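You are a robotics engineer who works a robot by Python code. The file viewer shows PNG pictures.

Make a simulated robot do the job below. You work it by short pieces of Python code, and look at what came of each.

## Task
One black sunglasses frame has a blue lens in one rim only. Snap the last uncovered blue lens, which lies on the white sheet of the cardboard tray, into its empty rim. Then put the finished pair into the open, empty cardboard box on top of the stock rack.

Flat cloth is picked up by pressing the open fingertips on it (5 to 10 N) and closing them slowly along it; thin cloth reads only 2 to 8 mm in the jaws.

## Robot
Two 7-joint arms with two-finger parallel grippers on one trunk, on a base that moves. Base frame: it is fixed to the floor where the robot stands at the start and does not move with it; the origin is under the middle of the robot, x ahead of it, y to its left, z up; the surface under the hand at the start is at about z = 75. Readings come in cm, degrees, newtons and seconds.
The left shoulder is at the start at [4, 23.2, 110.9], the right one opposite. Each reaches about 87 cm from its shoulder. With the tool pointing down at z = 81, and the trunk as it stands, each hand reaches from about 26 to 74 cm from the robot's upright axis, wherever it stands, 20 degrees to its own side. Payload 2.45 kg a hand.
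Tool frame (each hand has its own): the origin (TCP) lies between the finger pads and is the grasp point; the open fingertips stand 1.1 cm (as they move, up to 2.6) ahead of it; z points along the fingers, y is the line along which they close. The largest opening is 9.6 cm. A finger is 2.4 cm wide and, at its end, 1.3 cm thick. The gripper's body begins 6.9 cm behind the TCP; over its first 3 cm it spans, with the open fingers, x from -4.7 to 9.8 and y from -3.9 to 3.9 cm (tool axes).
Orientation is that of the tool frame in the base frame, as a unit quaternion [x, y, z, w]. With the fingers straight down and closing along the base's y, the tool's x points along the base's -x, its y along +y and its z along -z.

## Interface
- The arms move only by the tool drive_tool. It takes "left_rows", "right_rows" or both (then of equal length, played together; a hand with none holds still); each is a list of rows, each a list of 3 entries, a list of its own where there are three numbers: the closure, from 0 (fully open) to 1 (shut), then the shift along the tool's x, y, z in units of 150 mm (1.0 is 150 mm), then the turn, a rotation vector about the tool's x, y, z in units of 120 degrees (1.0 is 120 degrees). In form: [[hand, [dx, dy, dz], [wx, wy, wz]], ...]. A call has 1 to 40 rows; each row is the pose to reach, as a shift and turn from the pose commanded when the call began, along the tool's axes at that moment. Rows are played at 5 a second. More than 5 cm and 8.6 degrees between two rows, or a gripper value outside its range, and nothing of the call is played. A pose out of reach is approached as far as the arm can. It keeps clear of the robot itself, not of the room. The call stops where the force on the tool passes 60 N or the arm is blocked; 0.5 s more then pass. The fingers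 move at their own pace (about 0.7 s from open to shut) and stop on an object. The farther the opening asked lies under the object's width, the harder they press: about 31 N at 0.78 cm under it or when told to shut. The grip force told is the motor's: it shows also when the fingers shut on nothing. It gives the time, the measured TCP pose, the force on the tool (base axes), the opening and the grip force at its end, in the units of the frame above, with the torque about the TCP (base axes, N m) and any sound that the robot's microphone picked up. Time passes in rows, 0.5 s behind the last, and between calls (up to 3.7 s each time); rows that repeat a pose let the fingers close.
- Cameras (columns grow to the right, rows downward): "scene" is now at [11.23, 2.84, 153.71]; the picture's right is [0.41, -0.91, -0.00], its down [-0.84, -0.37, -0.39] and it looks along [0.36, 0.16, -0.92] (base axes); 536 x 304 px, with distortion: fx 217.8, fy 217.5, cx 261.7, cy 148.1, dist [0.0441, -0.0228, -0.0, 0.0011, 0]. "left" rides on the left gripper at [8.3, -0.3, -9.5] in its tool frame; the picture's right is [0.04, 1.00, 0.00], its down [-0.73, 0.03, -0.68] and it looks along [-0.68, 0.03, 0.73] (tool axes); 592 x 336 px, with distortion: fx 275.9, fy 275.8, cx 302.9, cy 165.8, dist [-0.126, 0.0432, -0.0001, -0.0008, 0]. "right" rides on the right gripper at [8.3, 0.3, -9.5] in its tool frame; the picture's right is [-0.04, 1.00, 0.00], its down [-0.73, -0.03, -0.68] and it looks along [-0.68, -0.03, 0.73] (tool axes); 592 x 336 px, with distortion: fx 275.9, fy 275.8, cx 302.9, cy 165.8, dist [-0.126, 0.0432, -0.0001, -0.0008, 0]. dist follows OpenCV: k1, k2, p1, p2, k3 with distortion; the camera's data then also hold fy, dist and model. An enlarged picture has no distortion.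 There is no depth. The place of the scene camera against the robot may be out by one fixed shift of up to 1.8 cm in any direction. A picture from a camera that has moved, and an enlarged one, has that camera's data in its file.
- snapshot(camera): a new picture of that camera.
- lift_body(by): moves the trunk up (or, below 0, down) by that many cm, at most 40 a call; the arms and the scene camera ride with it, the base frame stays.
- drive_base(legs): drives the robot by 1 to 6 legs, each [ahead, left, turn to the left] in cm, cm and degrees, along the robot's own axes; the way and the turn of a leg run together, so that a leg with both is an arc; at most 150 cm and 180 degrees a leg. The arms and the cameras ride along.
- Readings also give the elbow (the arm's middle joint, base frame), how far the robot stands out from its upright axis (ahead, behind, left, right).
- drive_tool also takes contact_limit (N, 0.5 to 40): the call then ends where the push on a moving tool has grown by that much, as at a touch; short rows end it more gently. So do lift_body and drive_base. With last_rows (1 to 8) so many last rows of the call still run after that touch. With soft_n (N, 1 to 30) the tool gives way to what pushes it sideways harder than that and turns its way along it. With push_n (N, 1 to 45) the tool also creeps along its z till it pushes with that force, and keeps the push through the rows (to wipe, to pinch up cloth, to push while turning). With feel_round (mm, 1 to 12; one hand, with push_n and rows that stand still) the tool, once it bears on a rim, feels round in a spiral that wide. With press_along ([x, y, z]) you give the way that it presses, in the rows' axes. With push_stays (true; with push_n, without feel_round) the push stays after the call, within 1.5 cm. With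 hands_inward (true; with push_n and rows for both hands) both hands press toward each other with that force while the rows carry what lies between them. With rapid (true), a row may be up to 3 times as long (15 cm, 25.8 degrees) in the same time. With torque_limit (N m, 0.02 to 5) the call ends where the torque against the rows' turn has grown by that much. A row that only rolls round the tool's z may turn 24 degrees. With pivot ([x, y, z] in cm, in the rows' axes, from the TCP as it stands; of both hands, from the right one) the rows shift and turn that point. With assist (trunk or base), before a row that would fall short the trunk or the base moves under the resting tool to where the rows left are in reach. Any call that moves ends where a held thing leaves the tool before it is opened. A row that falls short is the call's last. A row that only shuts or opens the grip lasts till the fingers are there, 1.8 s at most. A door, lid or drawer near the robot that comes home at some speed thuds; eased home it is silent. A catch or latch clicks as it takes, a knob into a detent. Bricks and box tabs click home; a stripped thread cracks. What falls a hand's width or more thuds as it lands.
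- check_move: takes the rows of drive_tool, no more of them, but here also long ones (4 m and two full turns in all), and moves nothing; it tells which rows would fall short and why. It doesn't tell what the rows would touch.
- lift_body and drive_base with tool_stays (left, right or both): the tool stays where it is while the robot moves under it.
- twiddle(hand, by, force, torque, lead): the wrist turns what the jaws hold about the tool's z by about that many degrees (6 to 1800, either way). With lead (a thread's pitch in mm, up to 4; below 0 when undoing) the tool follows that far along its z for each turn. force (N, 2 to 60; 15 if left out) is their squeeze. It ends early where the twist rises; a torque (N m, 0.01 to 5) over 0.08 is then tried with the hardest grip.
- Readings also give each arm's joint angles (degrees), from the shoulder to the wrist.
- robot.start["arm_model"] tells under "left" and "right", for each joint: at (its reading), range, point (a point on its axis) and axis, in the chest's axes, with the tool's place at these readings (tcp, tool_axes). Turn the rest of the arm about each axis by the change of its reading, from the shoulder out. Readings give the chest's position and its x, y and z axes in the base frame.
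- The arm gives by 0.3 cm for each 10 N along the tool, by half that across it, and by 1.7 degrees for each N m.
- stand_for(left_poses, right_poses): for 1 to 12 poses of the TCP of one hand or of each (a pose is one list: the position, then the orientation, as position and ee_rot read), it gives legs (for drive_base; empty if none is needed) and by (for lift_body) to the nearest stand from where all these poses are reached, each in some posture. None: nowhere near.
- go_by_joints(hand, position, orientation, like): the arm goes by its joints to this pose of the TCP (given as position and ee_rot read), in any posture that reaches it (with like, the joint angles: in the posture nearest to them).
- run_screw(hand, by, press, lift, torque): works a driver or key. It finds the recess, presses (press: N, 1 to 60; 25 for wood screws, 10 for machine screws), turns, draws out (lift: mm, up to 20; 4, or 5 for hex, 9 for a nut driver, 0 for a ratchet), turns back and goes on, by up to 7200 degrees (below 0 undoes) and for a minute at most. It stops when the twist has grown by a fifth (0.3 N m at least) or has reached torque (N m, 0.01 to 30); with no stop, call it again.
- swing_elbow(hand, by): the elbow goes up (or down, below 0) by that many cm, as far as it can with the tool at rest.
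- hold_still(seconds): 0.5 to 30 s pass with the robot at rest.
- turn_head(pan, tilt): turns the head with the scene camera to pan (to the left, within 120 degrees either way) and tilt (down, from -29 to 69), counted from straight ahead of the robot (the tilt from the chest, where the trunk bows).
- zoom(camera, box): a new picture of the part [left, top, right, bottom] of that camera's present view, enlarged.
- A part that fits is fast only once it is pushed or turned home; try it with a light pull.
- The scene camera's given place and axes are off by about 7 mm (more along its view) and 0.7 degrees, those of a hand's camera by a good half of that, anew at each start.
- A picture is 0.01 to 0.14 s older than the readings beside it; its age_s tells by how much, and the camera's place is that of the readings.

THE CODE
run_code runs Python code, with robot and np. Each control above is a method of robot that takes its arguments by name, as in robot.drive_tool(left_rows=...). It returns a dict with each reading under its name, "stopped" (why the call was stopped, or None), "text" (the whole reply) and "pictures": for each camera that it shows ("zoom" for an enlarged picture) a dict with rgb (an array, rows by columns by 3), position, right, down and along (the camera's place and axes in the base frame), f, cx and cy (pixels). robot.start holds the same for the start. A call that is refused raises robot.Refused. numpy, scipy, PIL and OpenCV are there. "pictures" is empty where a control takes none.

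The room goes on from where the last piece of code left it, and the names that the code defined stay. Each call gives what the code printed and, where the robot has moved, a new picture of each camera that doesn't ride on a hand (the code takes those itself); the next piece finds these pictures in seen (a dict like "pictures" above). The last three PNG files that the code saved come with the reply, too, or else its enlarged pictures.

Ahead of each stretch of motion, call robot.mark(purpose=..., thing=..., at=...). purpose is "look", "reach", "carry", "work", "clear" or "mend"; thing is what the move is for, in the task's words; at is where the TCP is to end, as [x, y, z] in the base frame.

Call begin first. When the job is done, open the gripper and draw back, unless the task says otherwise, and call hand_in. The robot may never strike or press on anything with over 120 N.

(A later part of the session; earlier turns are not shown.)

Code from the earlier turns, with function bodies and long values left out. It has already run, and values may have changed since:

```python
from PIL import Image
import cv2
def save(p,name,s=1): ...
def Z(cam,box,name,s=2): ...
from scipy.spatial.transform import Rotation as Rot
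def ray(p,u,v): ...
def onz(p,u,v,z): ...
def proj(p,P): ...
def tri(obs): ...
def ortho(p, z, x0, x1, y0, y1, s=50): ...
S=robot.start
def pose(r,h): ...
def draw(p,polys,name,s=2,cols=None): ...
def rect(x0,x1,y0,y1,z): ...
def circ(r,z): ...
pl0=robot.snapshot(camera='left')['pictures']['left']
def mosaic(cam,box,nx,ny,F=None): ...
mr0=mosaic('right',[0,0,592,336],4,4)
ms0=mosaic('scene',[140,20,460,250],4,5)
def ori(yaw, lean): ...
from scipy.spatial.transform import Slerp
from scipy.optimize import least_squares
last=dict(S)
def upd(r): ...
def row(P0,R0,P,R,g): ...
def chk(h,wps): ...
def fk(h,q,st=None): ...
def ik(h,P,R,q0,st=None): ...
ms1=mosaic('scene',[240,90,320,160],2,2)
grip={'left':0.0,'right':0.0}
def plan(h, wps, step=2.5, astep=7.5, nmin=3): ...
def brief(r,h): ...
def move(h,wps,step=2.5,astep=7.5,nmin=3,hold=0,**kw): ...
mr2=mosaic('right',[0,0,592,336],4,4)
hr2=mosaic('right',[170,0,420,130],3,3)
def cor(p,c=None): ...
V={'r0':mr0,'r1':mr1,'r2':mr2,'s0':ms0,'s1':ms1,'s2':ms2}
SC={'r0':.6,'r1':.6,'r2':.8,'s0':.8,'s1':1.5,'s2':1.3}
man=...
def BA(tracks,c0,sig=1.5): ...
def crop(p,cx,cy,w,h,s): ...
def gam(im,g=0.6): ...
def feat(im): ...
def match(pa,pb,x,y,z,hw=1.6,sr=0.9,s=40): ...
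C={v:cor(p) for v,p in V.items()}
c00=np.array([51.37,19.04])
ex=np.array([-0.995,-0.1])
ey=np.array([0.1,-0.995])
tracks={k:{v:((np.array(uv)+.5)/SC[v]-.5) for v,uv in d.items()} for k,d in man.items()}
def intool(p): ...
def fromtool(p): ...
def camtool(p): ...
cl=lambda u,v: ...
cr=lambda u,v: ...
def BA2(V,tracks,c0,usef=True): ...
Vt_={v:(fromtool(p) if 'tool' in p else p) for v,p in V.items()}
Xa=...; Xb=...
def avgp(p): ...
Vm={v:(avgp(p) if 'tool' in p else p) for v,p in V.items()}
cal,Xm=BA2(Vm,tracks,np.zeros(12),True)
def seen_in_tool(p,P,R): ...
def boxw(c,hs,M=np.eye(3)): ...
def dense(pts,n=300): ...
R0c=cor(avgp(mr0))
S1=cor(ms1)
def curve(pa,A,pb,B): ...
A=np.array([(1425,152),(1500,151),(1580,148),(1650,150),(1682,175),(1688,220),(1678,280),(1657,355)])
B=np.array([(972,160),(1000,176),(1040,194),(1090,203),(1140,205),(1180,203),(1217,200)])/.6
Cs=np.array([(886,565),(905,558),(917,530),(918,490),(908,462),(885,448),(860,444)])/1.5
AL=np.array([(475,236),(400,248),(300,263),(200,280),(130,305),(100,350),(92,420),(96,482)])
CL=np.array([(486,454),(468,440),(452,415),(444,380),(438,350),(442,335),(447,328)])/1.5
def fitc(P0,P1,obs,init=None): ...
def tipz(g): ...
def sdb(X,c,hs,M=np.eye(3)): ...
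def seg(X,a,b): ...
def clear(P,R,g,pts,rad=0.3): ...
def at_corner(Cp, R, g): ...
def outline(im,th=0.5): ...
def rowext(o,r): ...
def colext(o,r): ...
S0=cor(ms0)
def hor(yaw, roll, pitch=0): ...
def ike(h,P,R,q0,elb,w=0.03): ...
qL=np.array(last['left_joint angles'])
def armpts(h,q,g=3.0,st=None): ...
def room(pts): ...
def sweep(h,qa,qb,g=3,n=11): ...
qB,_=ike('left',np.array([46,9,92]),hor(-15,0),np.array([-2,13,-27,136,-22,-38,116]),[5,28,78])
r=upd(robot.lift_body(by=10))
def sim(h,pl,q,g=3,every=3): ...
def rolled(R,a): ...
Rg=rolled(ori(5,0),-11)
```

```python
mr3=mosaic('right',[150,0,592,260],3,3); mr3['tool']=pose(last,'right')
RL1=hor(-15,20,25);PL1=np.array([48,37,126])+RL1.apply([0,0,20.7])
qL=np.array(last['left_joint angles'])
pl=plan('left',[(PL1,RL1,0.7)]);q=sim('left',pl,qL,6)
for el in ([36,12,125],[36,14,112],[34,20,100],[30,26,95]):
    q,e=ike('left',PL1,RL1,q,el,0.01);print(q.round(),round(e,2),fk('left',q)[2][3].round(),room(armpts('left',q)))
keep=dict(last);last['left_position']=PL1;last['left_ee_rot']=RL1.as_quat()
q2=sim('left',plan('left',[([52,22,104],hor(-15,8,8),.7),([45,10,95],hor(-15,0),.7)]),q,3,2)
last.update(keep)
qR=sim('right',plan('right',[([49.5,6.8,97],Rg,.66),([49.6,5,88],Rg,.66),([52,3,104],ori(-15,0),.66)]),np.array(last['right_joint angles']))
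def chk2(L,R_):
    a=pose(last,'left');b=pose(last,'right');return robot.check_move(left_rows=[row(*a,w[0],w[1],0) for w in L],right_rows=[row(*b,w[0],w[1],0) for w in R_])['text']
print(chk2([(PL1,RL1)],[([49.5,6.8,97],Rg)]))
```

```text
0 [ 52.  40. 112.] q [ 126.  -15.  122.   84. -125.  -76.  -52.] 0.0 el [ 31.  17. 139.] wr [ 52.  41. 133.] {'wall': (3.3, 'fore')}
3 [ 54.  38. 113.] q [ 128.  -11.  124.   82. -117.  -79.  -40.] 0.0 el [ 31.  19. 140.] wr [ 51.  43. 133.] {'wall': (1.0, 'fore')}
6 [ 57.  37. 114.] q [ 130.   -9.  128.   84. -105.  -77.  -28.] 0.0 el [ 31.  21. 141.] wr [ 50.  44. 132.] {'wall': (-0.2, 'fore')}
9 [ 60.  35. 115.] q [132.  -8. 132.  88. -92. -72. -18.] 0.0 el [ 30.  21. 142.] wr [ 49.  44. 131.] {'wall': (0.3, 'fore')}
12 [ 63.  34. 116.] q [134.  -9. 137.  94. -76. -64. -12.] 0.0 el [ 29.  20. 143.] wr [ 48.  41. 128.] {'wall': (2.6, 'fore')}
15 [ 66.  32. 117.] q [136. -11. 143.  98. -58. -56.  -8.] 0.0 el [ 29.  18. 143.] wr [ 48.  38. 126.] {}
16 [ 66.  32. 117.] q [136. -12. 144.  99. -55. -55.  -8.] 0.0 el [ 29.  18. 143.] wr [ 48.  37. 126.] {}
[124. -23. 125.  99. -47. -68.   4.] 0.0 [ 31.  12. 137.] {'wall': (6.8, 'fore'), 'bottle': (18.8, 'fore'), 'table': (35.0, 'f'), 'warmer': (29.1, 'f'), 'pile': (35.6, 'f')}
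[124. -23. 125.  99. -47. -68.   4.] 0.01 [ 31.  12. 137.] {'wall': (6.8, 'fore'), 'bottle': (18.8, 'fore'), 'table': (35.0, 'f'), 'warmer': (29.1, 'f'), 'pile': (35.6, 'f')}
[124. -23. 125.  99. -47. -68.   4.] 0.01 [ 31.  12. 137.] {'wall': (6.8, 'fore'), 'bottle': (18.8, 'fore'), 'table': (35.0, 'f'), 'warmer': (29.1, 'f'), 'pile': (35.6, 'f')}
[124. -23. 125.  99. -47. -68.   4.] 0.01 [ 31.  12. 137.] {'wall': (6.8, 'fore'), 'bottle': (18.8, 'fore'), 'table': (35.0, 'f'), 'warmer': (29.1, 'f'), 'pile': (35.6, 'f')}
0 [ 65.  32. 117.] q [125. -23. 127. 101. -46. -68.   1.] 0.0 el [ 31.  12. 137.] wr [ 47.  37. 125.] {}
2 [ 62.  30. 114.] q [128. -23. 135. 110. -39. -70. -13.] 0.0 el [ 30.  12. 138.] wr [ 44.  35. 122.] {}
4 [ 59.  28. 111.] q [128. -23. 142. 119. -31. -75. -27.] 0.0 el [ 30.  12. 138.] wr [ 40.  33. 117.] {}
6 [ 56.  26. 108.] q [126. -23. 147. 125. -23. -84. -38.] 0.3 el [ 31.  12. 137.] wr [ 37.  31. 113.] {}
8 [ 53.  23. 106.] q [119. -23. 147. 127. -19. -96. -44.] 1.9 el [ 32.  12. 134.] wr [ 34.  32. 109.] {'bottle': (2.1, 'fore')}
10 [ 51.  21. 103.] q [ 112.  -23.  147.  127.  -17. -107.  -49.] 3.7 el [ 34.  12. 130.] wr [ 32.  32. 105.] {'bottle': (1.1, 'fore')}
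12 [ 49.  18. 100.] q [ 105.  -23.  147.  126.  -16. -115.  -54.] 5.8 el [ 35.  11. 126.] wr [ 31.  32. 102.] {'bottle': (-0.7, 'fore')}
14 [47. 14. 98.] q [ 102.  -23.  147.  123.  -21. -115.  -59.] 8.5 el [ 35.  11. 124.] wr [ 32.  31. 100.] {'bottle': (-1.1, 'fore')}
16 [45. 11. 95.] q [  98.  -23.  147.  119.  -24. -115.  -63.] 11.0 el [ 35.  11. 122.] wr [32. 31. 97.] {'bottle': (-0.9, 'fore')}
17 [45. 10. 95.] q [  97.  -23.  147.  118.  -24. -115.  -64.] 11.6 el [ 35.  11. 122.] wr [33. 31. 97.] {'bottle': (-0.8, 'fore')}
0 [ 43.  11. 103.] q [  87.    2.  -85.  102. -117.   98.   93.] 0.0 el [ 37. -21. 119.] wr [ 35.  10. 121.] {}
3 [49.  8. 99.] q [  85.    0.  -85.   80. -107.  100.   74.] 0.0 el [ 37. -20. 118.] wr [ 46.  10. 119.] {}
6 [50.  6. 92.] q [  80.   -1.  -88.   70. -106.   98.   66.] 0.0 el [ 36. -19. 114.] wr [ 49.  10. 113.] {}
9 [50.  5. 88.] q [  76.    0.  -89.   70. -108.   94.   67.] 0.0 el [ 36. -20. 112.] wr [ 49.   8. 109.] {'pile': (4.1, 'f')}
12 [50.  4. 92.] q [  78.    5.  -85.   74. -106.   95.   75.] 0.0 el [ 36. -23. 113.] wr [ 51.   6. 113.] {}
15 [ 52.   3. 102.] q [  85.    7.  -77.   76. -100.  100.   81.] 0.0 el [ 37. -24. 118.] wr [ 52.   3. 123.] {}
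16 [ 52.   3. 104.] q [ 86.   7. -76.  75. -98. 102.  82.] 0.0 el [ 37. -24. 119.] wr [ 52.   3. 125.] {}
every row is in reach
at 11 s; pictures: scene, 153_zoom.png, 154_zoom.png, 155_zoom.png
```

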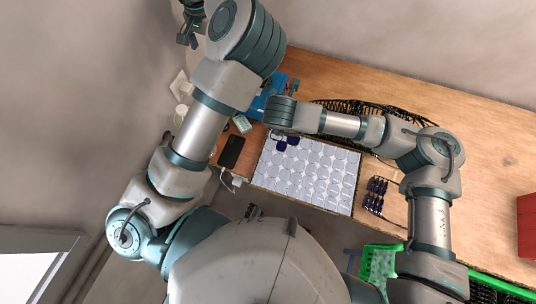

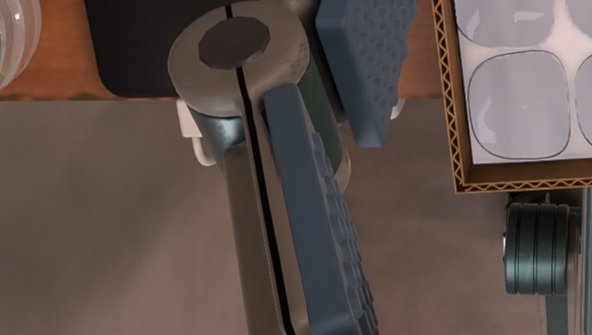

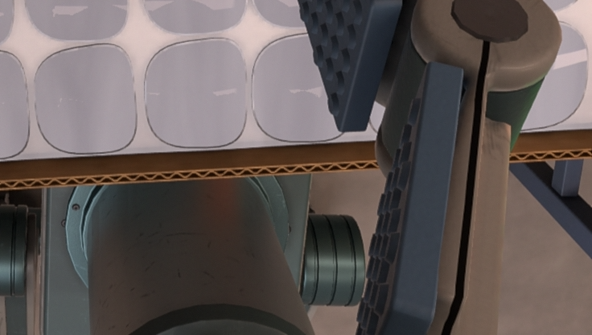

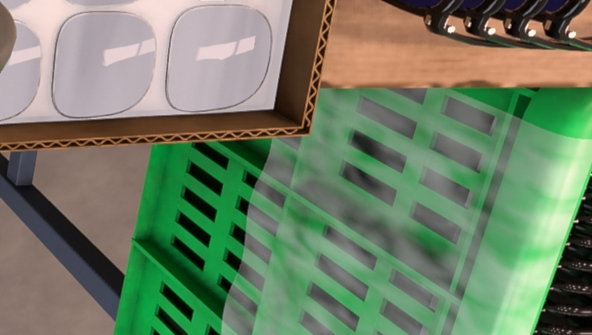

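```python
def wristpath(h,W1,R1,g,n=4):
    P0,R0=pose(last,h);W0=P0-R0.apply([0,0,20.7]);sl=Slerp([0,1],Rot.concatenate([R0,R1]))
    return [(W0+t*(np.array(W1)-W0)+sl(t).apply([0,0,20.7]),sl(t),grip[h]+min(1,2*t)*(g-grip[h])) for t in np.linspace(0,1,n+1)[1:]]
RL1=hor(-15,35,35);wp=wristpath('left',[58,35,122],RL1,.68);PL1=wp[-1][0]
q=sim('left',plan('left',wp),qL,6)
for el in ([36,12,128],[36,12,121],[36,14,112],[34,20,106],[30,26,100]):
    q,e=ike('left',PL1,RL1,q,el,0.01);print(q.round(),round(e,2),fk('left',q)[2][3].round(),room(armpts('left',q)))
keep=dict(last);last['left_position']=PL1;last['left_ee_rot']=RL1.as_quat()
q2=sim('left',plan('left',[([54,23,108],hor(-15,12,12),.7),([45,10,97],hor(-15,0),.7)]),q,3,2)
last.update(keep)
```

```text
0 [ 52.  39. 112.] q [ 126.  -16.  122.   84. -125.  -76.  -52.] 0.0 el [ 31.  16. 139.] wr [ 52.  40. 132.] {'wall': (3.8, 'fore')}
3 [ 55.  35. 110.] q [ 125.  -15.  126.   83. -116.  -78.  -35.] 0.0 el [ 32.  17. 138.] wr [ 53.  39. 131.] {'wall': (4.7, 'fore')}
6 [ 59.  32. 110.] q [ 125.  -15.  129.   81. -105.  -75.  -17.] 0.0 el [ 32.  17. 138.] wr [ 54.  38. 129.] {}
9 [ 64.  30. 110.] q [124. -13. 133.  79. -93. -69.  -1.] 0.0 el [ 32.  18. 137.] wr [ 55.  37. 127.] {}
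12 [ 69.  29. 110.] q [122. -12. 137.  77. -82. -60.  13.] 0.0 el [ 33.  18. 136.] wr [ 56.  36. 125.] {}
15 [ 73.  30. 110.] q [120. -11. 140.  75. -72. -49.  25.] 0.0 el [ 34.  19. 135.] wr [ 58.  35. 123.] {}
17 [ 74.  31. 110.] q [120. -11. 141.  73. -68. -45.  29.] 0.0 el [ 34.  19. 135.] wr [ 58.  35. 122.] {}
[105. -21. 112.  73. -51. -61.  40.] 0.0 [ 35.  14. 128.] {'wall': (8.8, 'fore'), 'bottle': (21.3, 'fore'), 'table': (28.0, 'f'), 'warmer': (22.1, 'f'), 'pile': (29.1, 'f')}
[ 96. -23.  96.  73. -42. -68.  48.] 0.0 [ 35.  13. 123.] {'wall': (8.8, 'fore'), 'bottle': (20.4, 'fore'), 'table': (28.0, 'f'), 'warmer': (22.1, 'f'), 'pile': (29.1, 'f')}
[ 95. -23.  95.  73. -42. -68.  48.] 0.02 [ 35.  13. 123.] {'wall': (8.8, 'fore'), 'bottle': (20.4, 'fore'), 'table': (28.0, 'f'), 'warmer': (22.1, 'f'), 'pile': (29.1, 'f')}
[ 95. -23.  93.  73. -41. -69.  49.] 0.04 [ 35.  13. 123.] {'wall': (8.8, 'fore'), 'bottle': (20.3, 'fore'), 'table': (28.0, 'f'), 'warmer': (22.1, 'f'), 'pile': (29.1, 'f')}
[ 58.   3.  16.  73.  14. -80.  97.] 0.0 [ 33.  26. 105.] {'wall': (8.8, 'fore'), 'bottle': (3.6, 'elbow'), 'table': (19.1, 'elbow'), 'warmer': (22.1, 'f'), 'pile': (27.0, 'elbow')}
0 [ 73.  30. 110.] q [ 56.   3.  16.  77.  15. -81.  97.] 0.0 el [ 32.  26. 104.] wr [ 57.  35. 122.] {'bottle': (3.3, 'elbow')}
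2 [ 69.  29. 110.] q [ 47.   2.  16.  93.  17. -84.  95.] 0.0 el [29. 25. 99.] wr [ 51.  34. 120.] {'bottle': (3.4, 'elbow')}
4 [ 64.  28. 110.] q [ 38.   0.  15. 108.  19. -84.  92.] 0.0 el [25. 24. 95.] wr [ 45.  32. 118.] {'bottle': (4.1, 'fore')}
6 [ 59.  26. 109.] q [ 29.  -1.  14. 119.  22. -81.  88.] 0.0 el [21. 23. 92.] wr [ 40.  31. 116.] {'bottle': (4.4, 'fore')}
8 [ 56.  24. 108.] q [ 21.  -3.  13. 127.  24. -75.  84.] 0.0 el [17. 22. 90.] wr [ 36.  29. 114.] {}
10 [ 53.  22. 107.] q [ 13.  -5.  10. 133.  24. -69.  80.] 0.0 el [12. 21. 88.] wr [ 33.  27. 111.] {}
12 [ 50.  19. 105.] q [  4.  -7.   6. 136.  22. -60.  76.] 0.0 el [ 7. 19. 87.] wr [ 30.  24. 108.] {}
14 [ 48.  16. 103.] q [ -6.  -9.  -0. 136.  20. -48.  70.] 0.0 el [ 1. 18. 87.] wr [ 28.  21. 104.] {}
16 [46. 12. 99.] q [-14.  -9.  -7. 133.  18. -33.  65.] 0.0 el [-4. 18. 88.] wr [ 26.  17. 100.] {}
18 [45. 10. 97.] q [-17.  -9. -11. 129.  17. -25.  63.] 0.0 el [-5. 18. 88.] wr [25. 15. 97.] {}
at 11 s; pictures: none, as the robot has not moved
```

```python
def move2(wl,wr,step=2.5,astep=7.5,nmin=3,**kw):
    n=max(len(plan('left',wl,step,astep,nmin)),len(plan('right',wr,step,astep,nmin)))
    a=pose(last,'left');b=pose(last,'right')
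    r=upd(robot.drive_tool(left_rows=[row(*a,*w) for w in plan('left',wl,step,astep,n)],right_rows=[row(*b,*w) for w in plan('right',wr,step,astep,n)],**kw))
    grip['left']=wl[-1][2];grip['right']=wr[-1][2];brief(r,'left');brief(r,'right');return r
def handpic(h,box,nx,ny):
    m=mosaic(h,box,nx,ny);m['tool']=pose(last,h);m['gap']=last[h+'_finger_gap'];return m
wp=wristpath('left',[60,36.5,123],RL1,.68)
robot.mark(purpose='reach',thing='black sunglasses frame',at=[49.5,6.8,97])
r=move2(wp,[([49.5,6.8,97],Rg,.66)])
mr4=handpic('right',[120,0,500,220],3,3);save(mr4,'a.png',1)
print(last['chest position'])
```

```text
stopped: None | t 14.9 | P [76.12, 32.27, 111.08] q [0.727, -0.508, 0.433, -0.159] | F [0.2, -0.2, 0.1] T [0.02, -0.03, 0.03] | gap 3.07 0.0 | J [115.0, -11.8, 130.7, 67.7, -65.8, -50.4, 36.1] elb [34.31, 18.75, 132.91]
   left joints allow a turn about the tool's z of : [290.0, -140.0]
   right joints allow a turn about the tool's z of : [110.0, -240.0]
stopped: None | t 14.9 | P [49.54, 6.78, 97.14] q [0.994, 0.045, 0.003, 0.095] | F [0.4, 0.3, 0.2] T [-0.02, 0.0, 0.03] | gap 3.36 0.1 | J [84.4, -2.1, -85.6, 71.5, -102.6, 102.1, 67.4] elb [36.48, -18.87, 116.81]
   left joints allow a turn about the tool's z of : [290.0, -140.0]
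   right joints allow a turn about the tool's z of : [110.0, -240.0]
[1.13, 0.23, 121.08]
at 15 s; pictures: scene, a.png
```

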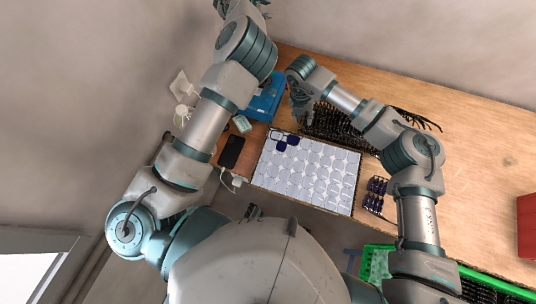

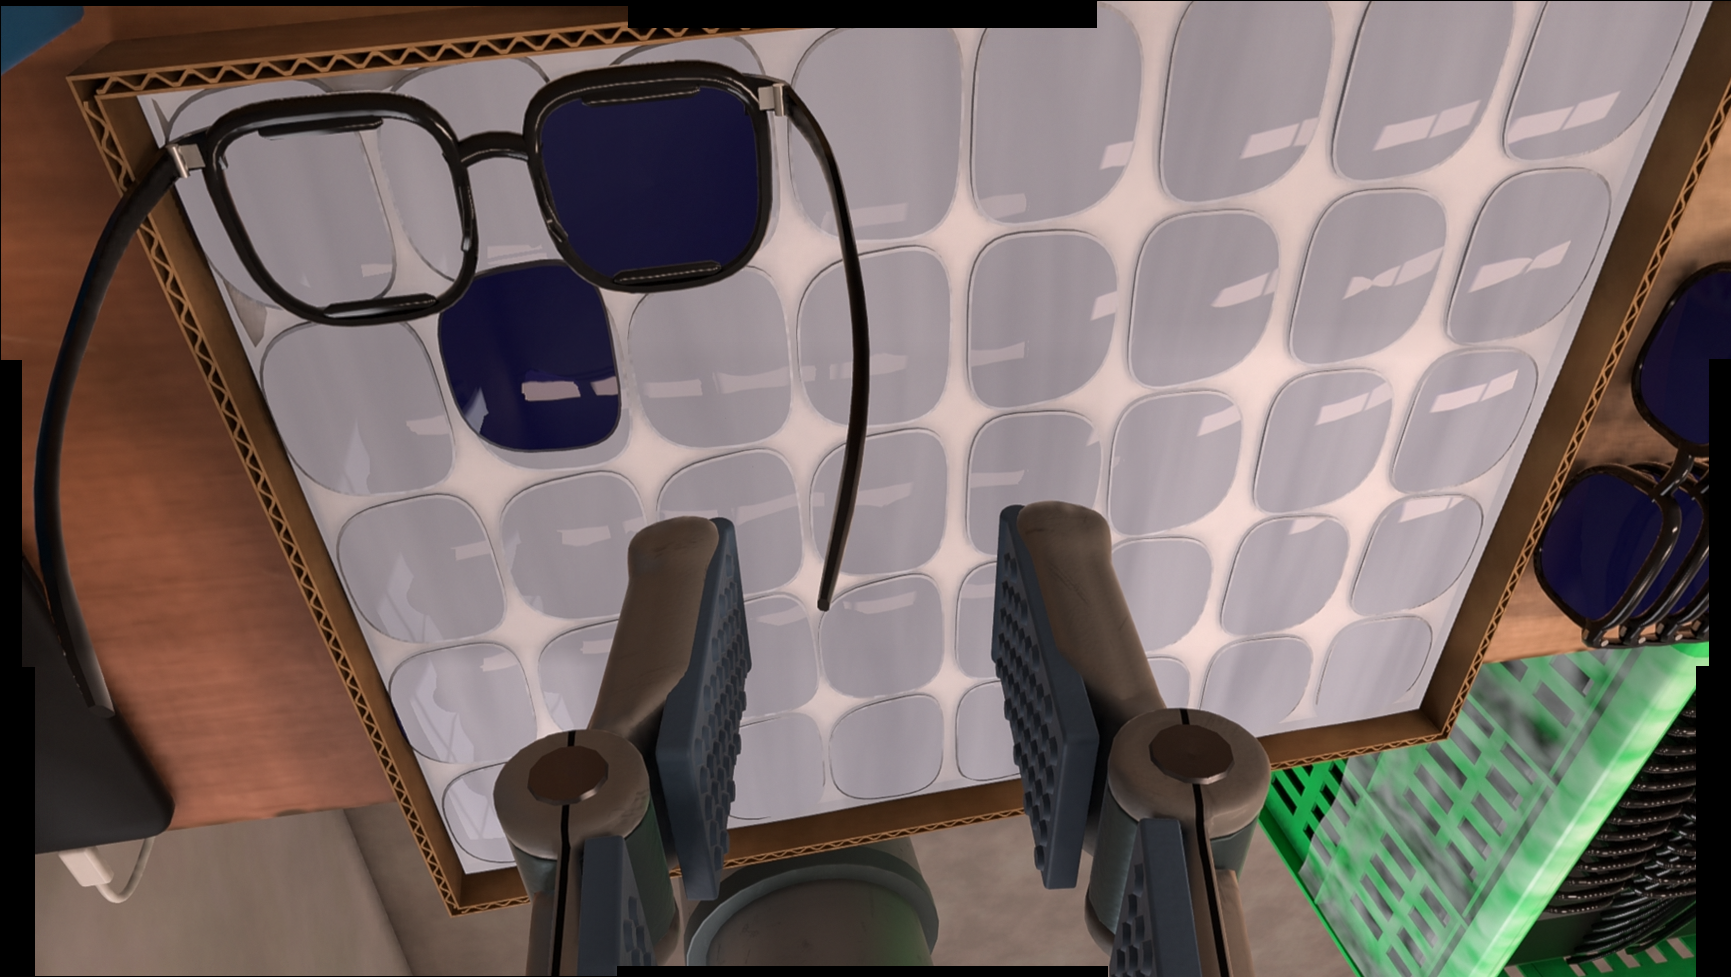

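```python
V['r4']=mr4;V['r3']=mr3;SC['r4']=1
for n,uv in {'tFL':(66,77),'tNL':(452,915),'sNL':(468,873),'tNR':(1449,739),'sNR':(1421,708),'Rtip':(824,602),'Ltip':(100,708),'Lh':(178,160),'Rh':(783,100)}.items(): man[n]['r4']=uv
tracks={k:{v:((np.array(uv)+.5)/SC[v]-.5) for v,uv in d.items()} for k,d in man.items()}
Vm={v:(avgp(p) if 'tool' in p else p) for v,p in V.items()};C={v:cor(p) for v,p in Vm.items()}
for i in range(1,5):
    for j in range(1,8):
        x,y=c00+ex*i*5.35+ey*j*4.9
        if i==1 and j<3: continue
        t={'s0':proj(C['s0'],[x,y,76.7])[0]}
        for v in('r0','r1','r2','r3','r4'):
            m=match(C['s0'],C[v],x,y,76.7)
            if m and m[0]>0.62: t[v]=m[1]
        if len(t)>1: tracks['g%d%d'%(i,j)]=t
Vt_={v:(fromtool(p) if 'tool' in p else p) for v,p in V.items()}
ca,Xa=BA2(V,tracks,cal);cb,Xb=BA2(Vt_,tracks,cal);cm,Xm=BA2(Vm,tracks,cal)
for n in man: print(n,Xa[n].round(2),Xb[n].round(2),Xm[n].round(2))
for v in ('r3','r4'):
    P,R=V[v]['tool'];print(R.inv().apply(V[v]['position']-P).round(2))
robot.mark(purpose='reach',thing='black sunglasses frame',at=[45,10,97])
r=upd(robot.swing_elbow(hand='left',by=-25));brief(r,'left')
```

```text
Traceback (most recent call last):
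  File "code29", line 3, in <module>
    for n,uv in {'tFL':(66,77),'tNL':(452,915),'sNL':(468,873),'tNR':(1449,739),'sNR':(1421,708),'Rtip':(824,602),'Ltip':(100,708),'Lh':(178,160),'Rh':(783,100)}.items(): man[n]['r4']=uv
                                                                                                                                                                           ~~~^^^
KeyError: 'sNL'
at 15 s; pictures: none, as the robot has not moved
```

```python
man['sNL']={'r2':(790,739)}
for n,uv in {'tFL':(66,77),'tNL':(452,915),'sNL':(468,873),'tNR':(1449,739),'sNR':(1421,708),'Rtip':(824,602),'Ltip':(100,708),'Lh':(178,160),'Rh':(783,100)}.items(): man[n]['r4']=uv
man['Ltip']['r2']=(555,215);man['Rtip']['r2']=(1218,164)
tracks={k:{v:((np.array(uv)+.5)/SC[v]-.5) for v,uv in d.items()} for k,d in man.items()}
Vm={v:(avgp(p) if 'tool' in p else p) for v,p in V.items()};C={v:cor(p) for v,p in Vm.items()}
for i in range(1,5):
    for j in range(1,8):
        x,y=c00+ex*i*5.35+ey*j*4.9
        if i==1 and j<3: continue
        t={'s0':proj(C['s0'],[x,y,76.7])[0]}
        for v in('r0','r1','r2','r3','r4'):
            m=match(C['s0'],C[v],x,y,76.7)
            if m and m[0]>0.62: t[v]=m[1]
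        if len(t)>1: tracks['g%d%d'%(i,j)]=t
Vt_={v:(fromtool(p) if 'tool' in p else p) for v,p in V.items()}
ca,Xa=BA2(V,tracks,cal);cb,Xb=BA2(Vt_,tracks,cal);cm,Xm=BA2(Vm,tracks,cal)
for n in man: print(n,Xa[n].round(2),Xb[n].round(2),Xm[n].round(2))
for v in ('r3','r4'):
    P,R=V[v]['tool'];print(R.inv().apply(V[v]['position']-P).round(2))
robot.mark(purpose='reach',thing='black sunglasses frame',at=[45,10,97])
r=upd(robot.swing_elbow(hand='left',by=-25));brief(r,'left')
```

```text
cost 105.9 rms 1.09 cal [-0.44 -0.05 -0.45  0.06 -0.16  0.25  0.62 -0.2   2.72  0.15 -0.38  0.3 ] z [76.78 77.2  78.58] k [ 1.06  1.38 -3.54 -2.78 -2.35  1.19  0.86  1.12 -3.35]
cost 92.5 rms 1.03 cal [-0.36 -0.15 -0.64 -0.16 -0.56  0.21  0.06 -0.09  1.82  0.14 -0.25  0.42] z [76.43 76.77 78.27] k [ 1.25  1.37 -3.64 -2.89 -2.46  1.22  0.92  1.14 -3.34]
cost 78.1 rms 0.83 cal [-0.4  -0.08 -0.55 -0.02 -0.36  0.24  0.34 -0.17  2.27  0.13 -0.31  0.38] z [76.6  76.98 78.43] k [ 1.14  1.38 -3.6  -2.85 -2.41  1.21  0.87  1.12 -3.36]
tFR [ 55.91 -20.52  78.58] [ 55.91 -20.8   78.27] [ 55.9  -20.66  78.43]
sFR [ 55.23 -19.73  77.2 ] [ 55.27 -20.02  76.77] [ 55.25 -19.88  76.98]
tFL [52.1  19.57 78.61] [52.18 19.85 78.27] [52.14 19.71 78.45]
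sFL [51.55 18.67 77.19] [51.62 19.11 76.77] [51.59 18.89 76.97]
tNR [ 28.7  -22.81  78.57] [ 28.24 -23.01  78.26] [ 28.46 -22.91  78.42]
sNR [ 29.22 -22.08  77.19] [ 28.74 -22.35  76.77] [ 28.96 -22.23  76.97]
tNL [24.92 16.8  78.55] [24.45 17.23 78.27] [24.71 17.01 78.41]
Rtip [47.33  6.24 91.99] [47.4   6.33 91.87] [47.37  6.29 91.94]
Ltip [46.28 17.53 91.85] [46.3  17.82 91.7 ] [46.28 17.67 91.78]
Lh [50.37 18.15 77.93] [50.41 18.47 77.5 ] [50.4  18.29 77.69]
Rh [51.64  4.88 78.16] [51.65  5.01 77.85] [51.64  4.94 78.  ]
sNL [25.71 16.22 77.21] [25.03 16.68 76.77] [25.36 16.45 76.98]
[ 8.2   0.52 -9.46]
[ 8.23  0.38 -9.57]
stopped: None | t 17.6 | P [76.12, 32.18, 111.15] q [0.727, -0.508, 0.434, -0.16] | F [-0.6, 0.0, 0.8] T [-0.01, 0.0, -0.04] | gap 3.07 0.1 | J [63.6, 1.1, 22.8, 67.9, 9.2, -80.2, 91.6] elb [34.03, 25.27, 107.25]
at 18 s; pictures: scene
```

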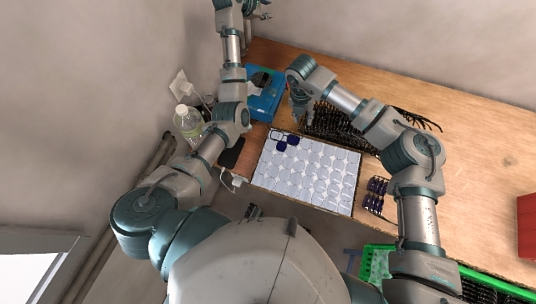

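```python
cal=cm
def W(p): return cor(avgp(p)) if 'tool' in p else cor(p)
H2=W(hr2);R0c=W(mr0);S1=W(ms1);R4=W(mr4)
A4=[(783,100),(812,135),(838,195),(855,280),(861,370),(855,460),(842,535),(824,602)]
L4=[(178,160),(140,200),(105,260),(70,360),(48,470),(52,570),(75,650),(100,708)]
TR,x=fitc(Xm['Rh'],Xm['Rtip'],[(H2,A),(R0c,B),(S1,Cs),(R4,A4)],np.array([.8,-.3,1.6,-.5,2.2,-.5,1.8,-.3]))
TL,x=fitc(Xm['Lh'],Xm['Ltip'],[(H2,AL),(S1,CL),(R4,L4)],x*np.tile([1,-1],4))
P,R=pose(last,'right')
print(np.hstack([TR,R.inv().apply(TR-P)])[12::2].round(2))
print('sheet',onz(R4,530,358,77.2),onz(H2,948,617,77.2),tri([(R4,530,362),(H2,948,619)]))
print('bars R',tri([(R4,613,276),(H2,1110,466)]),tri([(R4,722,266),(H2,1296,453)]),tri([(R4,582,98),(H2,1097,163)]),tri([(R4,702,90),(H2,1292,148)]))
print('bars L',tri([(R4,326,308),(H2,633,502)]),tri([(R4,438,299),(H2,812,491)]),tri([(R4,258,130),(H2,600,206)]),tri([(R4,383,123),(H2,790,192)]))
```

```text
1.9995414208780042
2.447339184251342
[[ 5.047e+01  4.390e+00  8.377e+01  7.200e-01 -9.000e-02  1.361e+01]
 [ 5.027e+01  4.490e+00  8.473e+01  5.300e-01 -2.000e-02  1.265e+01]
 [ 5.006e+01  4.610e+00  8.569e+01  3.300e-01  2.000e-02  1.168e+01]
 [ 4.982e+01  4.750e+00  8.665e+01  1.100e-01  5.000e-02  1.070e+01]
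 [ 4.955e+01  4.910e+00  8.762e+01 -1.500e-01  5.000e-02  9.720e+00]
 [ 4.923e+01  5.100e+00  8.858e+01 -4.600e-01  1.000e-02  8.740e+00]
 [ 4.883e+01  5.350e+00  8.954e+01 -8.400e-01 -9.000e-02  7.740e+00]
 [ 4.833e+01  5.660e+00  9.050e+01 -1.300e+00 -2.600e-01  6.730e+00]
 [ 4.772e+01  6.060e+00  9.146e+01 -1.880e+00 -5.200e-01  5.700e+00]]
sheet [45.36059189 11.42198394 77.2       ] [45.32315695 11.35023931 77.2       ] (array([45.3 , 11.39, 77.33]), [0.04, 0.04])
bars R (array([47.53,  9.04, 77.48]), [0.04, 0.04]) (array([47.76,  6.29, 77.59]), [0.02, 0.02]) (array([51.56,  9.41, 77.48]), [0.02, 0.02]) (array([51.76,  6.68, 77.63]), [0.01, 0.01])
bars L (array([46.89, 16.15, 77.34]), [0.0, 0.0]) (array([47.09, 13.43, 77.49]), [0.0, 0.0]) (array([50.9 , 16.54, 77.4 ]), [0.04, 0.04]) (array([51.09, 13.8 , 77.64]), [0.06, 0.06])
at 18 s; pictures: none, as the robot has not moved
```

```python
Pg=P+R.apply([-0.1,0,9.4])
robot.mark(purpose='reach',thing='black sunglasses frame',at=list(Pg))
r=move('right',[(Pg,R,.78)],step=2)
r=move('right',[(pose(last,'right')[0],pose(last,'right')[1],1.0)],nmin=4)
m5=handpic('right',[60,0,420,200],2,2);save(m5,'a.png',1.3)
z=Z('scene',[260,105,320,160],'b.png')
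```

```text
stopped: None | t 19.6 | P [49.77, 5.08, 87.8] q [0.994, 0.044, 0.004, 0.097] | F [-0.6, -0.4, -0.3] T [0.01, 0.0, 0.01] | gap 2.03 0.1 | J [77.3, -0.1, -91.3, 70.3, -107.8, 94.1, 66.2] elb [36.01, -20.15, 112.26]
   right joints allow a turn about the tool's z of : [110.0, -230.0]
stopped: None | t 25.8 | P [49.72, 5.07, 87.92] q [0.994, 0.044, 0.002, 0.097] | F [0.3, -0.6, -0.3] T [-0.02, -0.02, -0.01] | gap 0.35 5.7 | J [77.4, -0.3, -91.2, 69.9, -107.6, 94.3, 66.0] elb [35.95, -19.97, 112.75]
   left_mean force : [-0.06, 0.03, 0.07]
   right_mean force : [0.05, 0.04, -0.12]
   right joints allow a turn about the tool's z of : [110.0, -230.0]
(306, 536, 3) {'f': 1214.1, 'cx': 111.1, 'cy': 239.9}
at 26 s; pictures: scene, a.png, b.png
```

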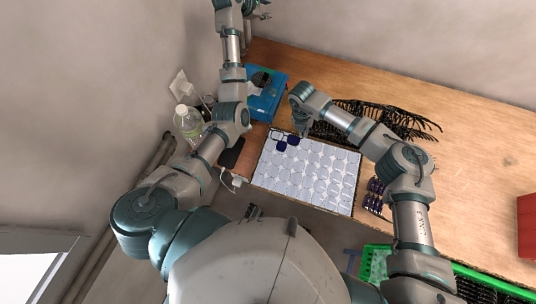

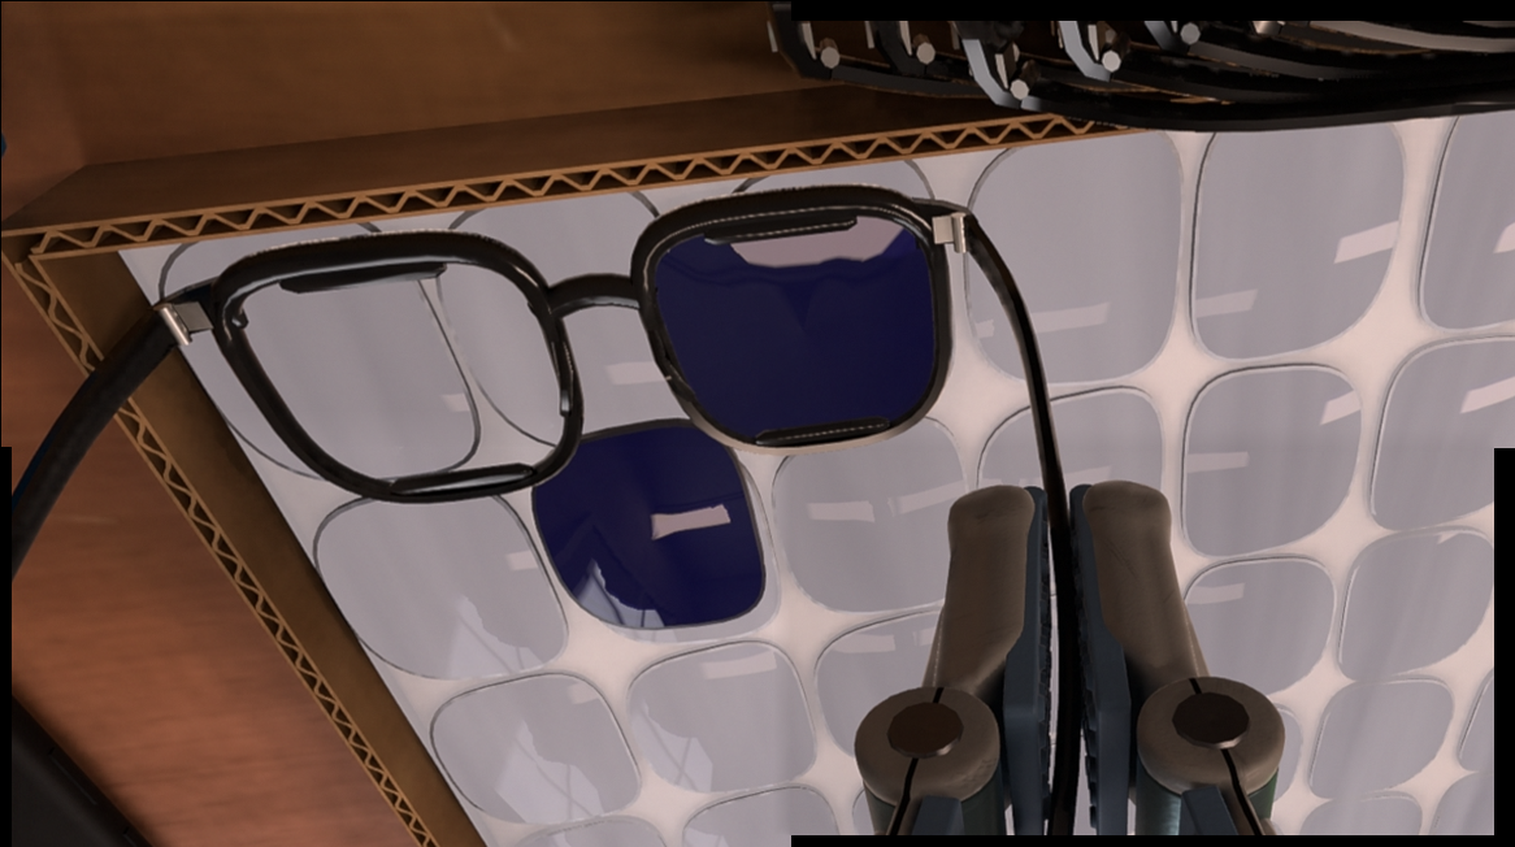

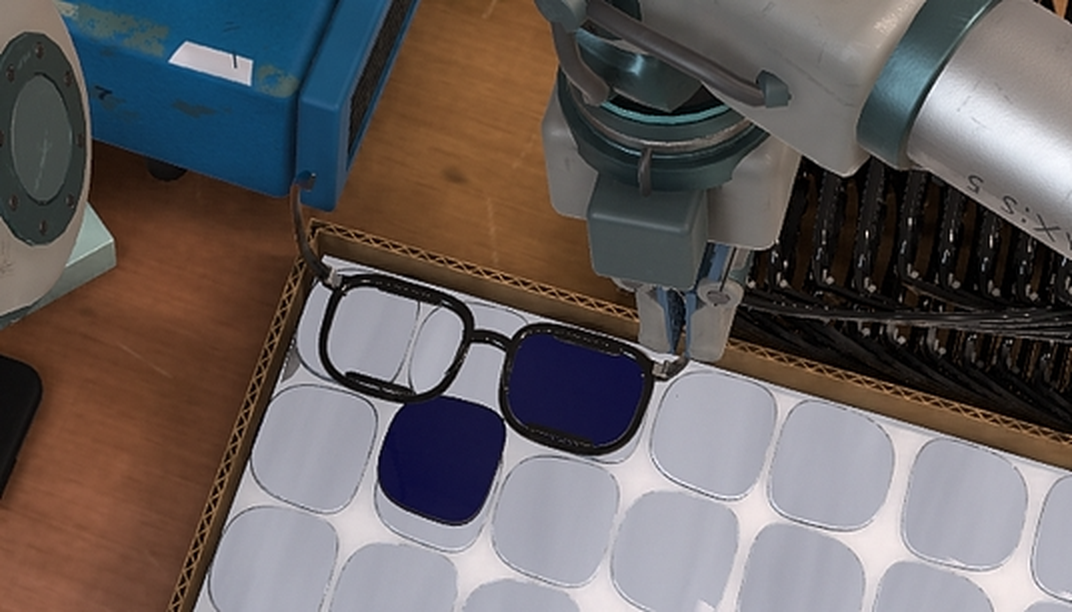

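```python
Pg,Rgm=pose(last,'right')
Ft=Rgm.inv().apply(np.array([49.65,7.85,77.3])-Pg)
Rh=Rot.from_euler('z',-20,degrees=True)*Rot.from_euler('x',5,degrees=True)*Rgm
Ph=np.array([52.5,6,94])-Rh.apply(Ft)
def fw(Wp,R): return np.array(Wp)+R.apply([0,0,20.7])
wl=[(fw([46,28,115],hor(-12,22,20)),hor(-12,22,20),.68),(fw([31,24,104],hor(-10,8,7)),hor(-10,8,7),.68)]
wr=[(Pg+[0,0,4],Rgm,1),(Ph,Rh,1)]
q=sim('left',plan('left',wl+[([44.5,7.4,94],hor(-10,-3),.68)]),np.array(last['left_joint angles']),3,3)
print(Ph,chk2(wl+[([44.5,7.4,94],hor(-10,-3))],wr+[wr[-1]]))
robot.mark(purpose='carry',thing='black sunglasses frame',at=list(Ph))
r=move2(wl,wr)
m6=handpic('right',[0,0,592,336],2,2);save(m6,'a.png',1)
```

```text
0 [ 75.  32. 111.] q [ 62.   0.  23.  70.   9. -80.  91.] 0.0 el [ 34.  25. 107.] wr [ 59.  36. 123.] {}
3 [ 70.  27. 110.] q [ 49.  -6.  20.  91.  10. -79.  88.] 0.0 el [ 30.  21. 100.] wr [ 53.  31. 119.] {}
6 [ 65.  24. 108.] q [ 35. -11.  17. 108.  13. -74.  84.] 0.0 el [24. 18. 94.] wr [ 46.  28. 115.] {}
9 [ 58.  22. 105.] q [ 19. -13.  13. 123.  16. -67.  77.] 0.0 el [15. 16. 90.] wr [ 38.  26. 110.] {}
12 [ 52.  21. 102.] q [  2. -13.   9. 131.  21. -53.  69.] 0.0 el [ 6. 16. 87.] wr [ 31.  24. 105.] {}
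15 [48. 17. 99.] q [-10. -14.   2. 132.  21. -39.  62.] 0.0 el [-1. 15. 88.] wr [ 28.  20. 100.] {}
18 [45. 10. 95.] q [-20. -16.  -9. 127.  16. -22.  55.] 0.0 el [-6. 13. 89.] wr [25. 14. 96.] {}
20 [44.  7. 94.] q [-21. -17. -13. 124.  14. -16.  53.] 0.0 el [-7. 13. 90.] wr [24. 11. 94.] {}
[ 51.30200884   2.50388003 104.33729473] every row is in reach
stopped: None | t 29.1 | P [51.29, 20.36, 101.41] q [-0.523, 0.539, -0.534, 0.388] | F [0.5, 0.3, 0.3] T [0.01, 0.02, -0.04] | gap 3.07 0.0 | J [-0.2, -6.2, 4.5, 131.5, 18.0, -49.4, 78.1] elb [4.88, 19.64, 86.81]
   left joints allow a turn about the tool's z of : [360.0, -30.0]
   right joints allow a turn about the tool's z of : [90.0, -250.0]
stopped: None | t 29.1 | P [51.16, 2.41, 104.28] q [0.99, -0.13, -0.005, 0.05] | F [0.1, -0.7, -0.3] T [-0.03, -0.02, -0.02] | gap 0.27 5.6 | J [93.3, 6.4, -85.1, 75.2, -90.7, 101.1, 83.7] elb [37.08, -23.93, 122.15]
   left joints allow a turn about the tool's z of : [360.0, -30.0]
   right joints allow a turn about the tool's z of : [90.0, -250.0]
at 29 s; pictures: scene, a.png
```

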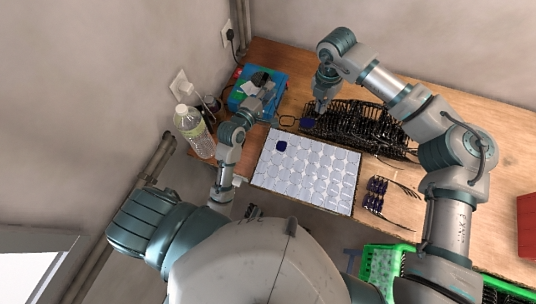

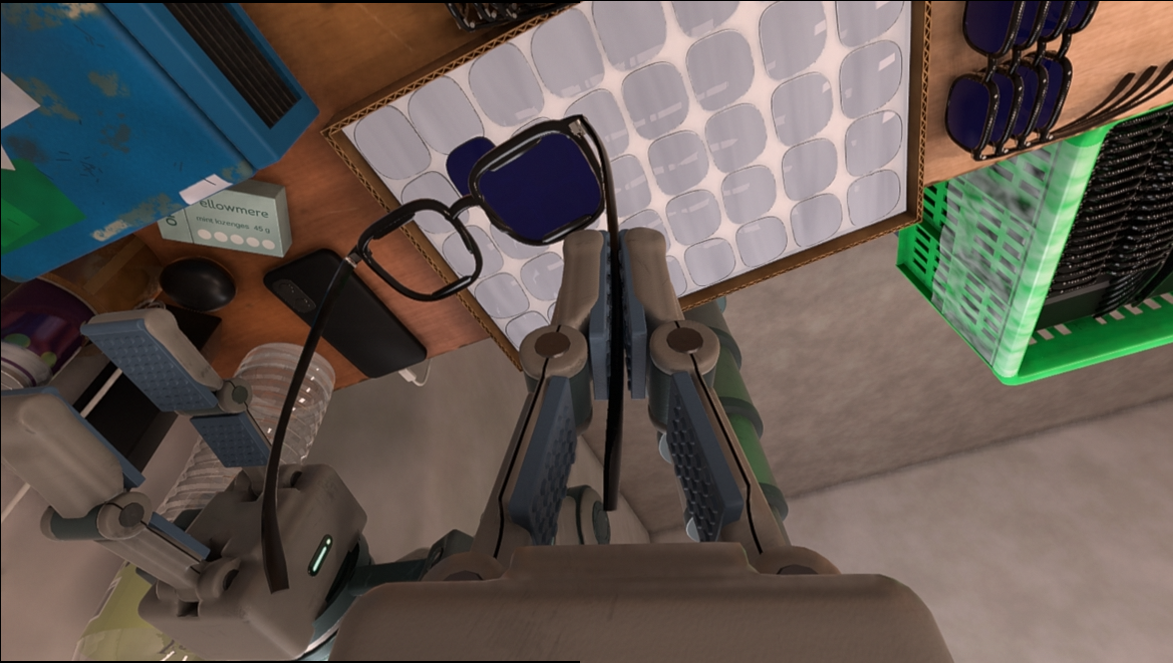

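```python
m6=handpic('right',[110,40,350,310],2,3);Image.fromarray(gam(m6['rgb'],.7)).save('a.png')
s6=mosaic('scene',[255,75,345,145],2,2);Image.fromarray(gam(cv2.resize(s6['rgb'],None,fx=1.5,fy=1.5,interpolation=cv2.INTER_CUBIC),.7)).save('b.png')
l6=handpic('left',[0,0,592,336],3,3);save(l6,'c.png',.8)
```

```text
at 29 s; pictures: a.png, b.png, c.png
```

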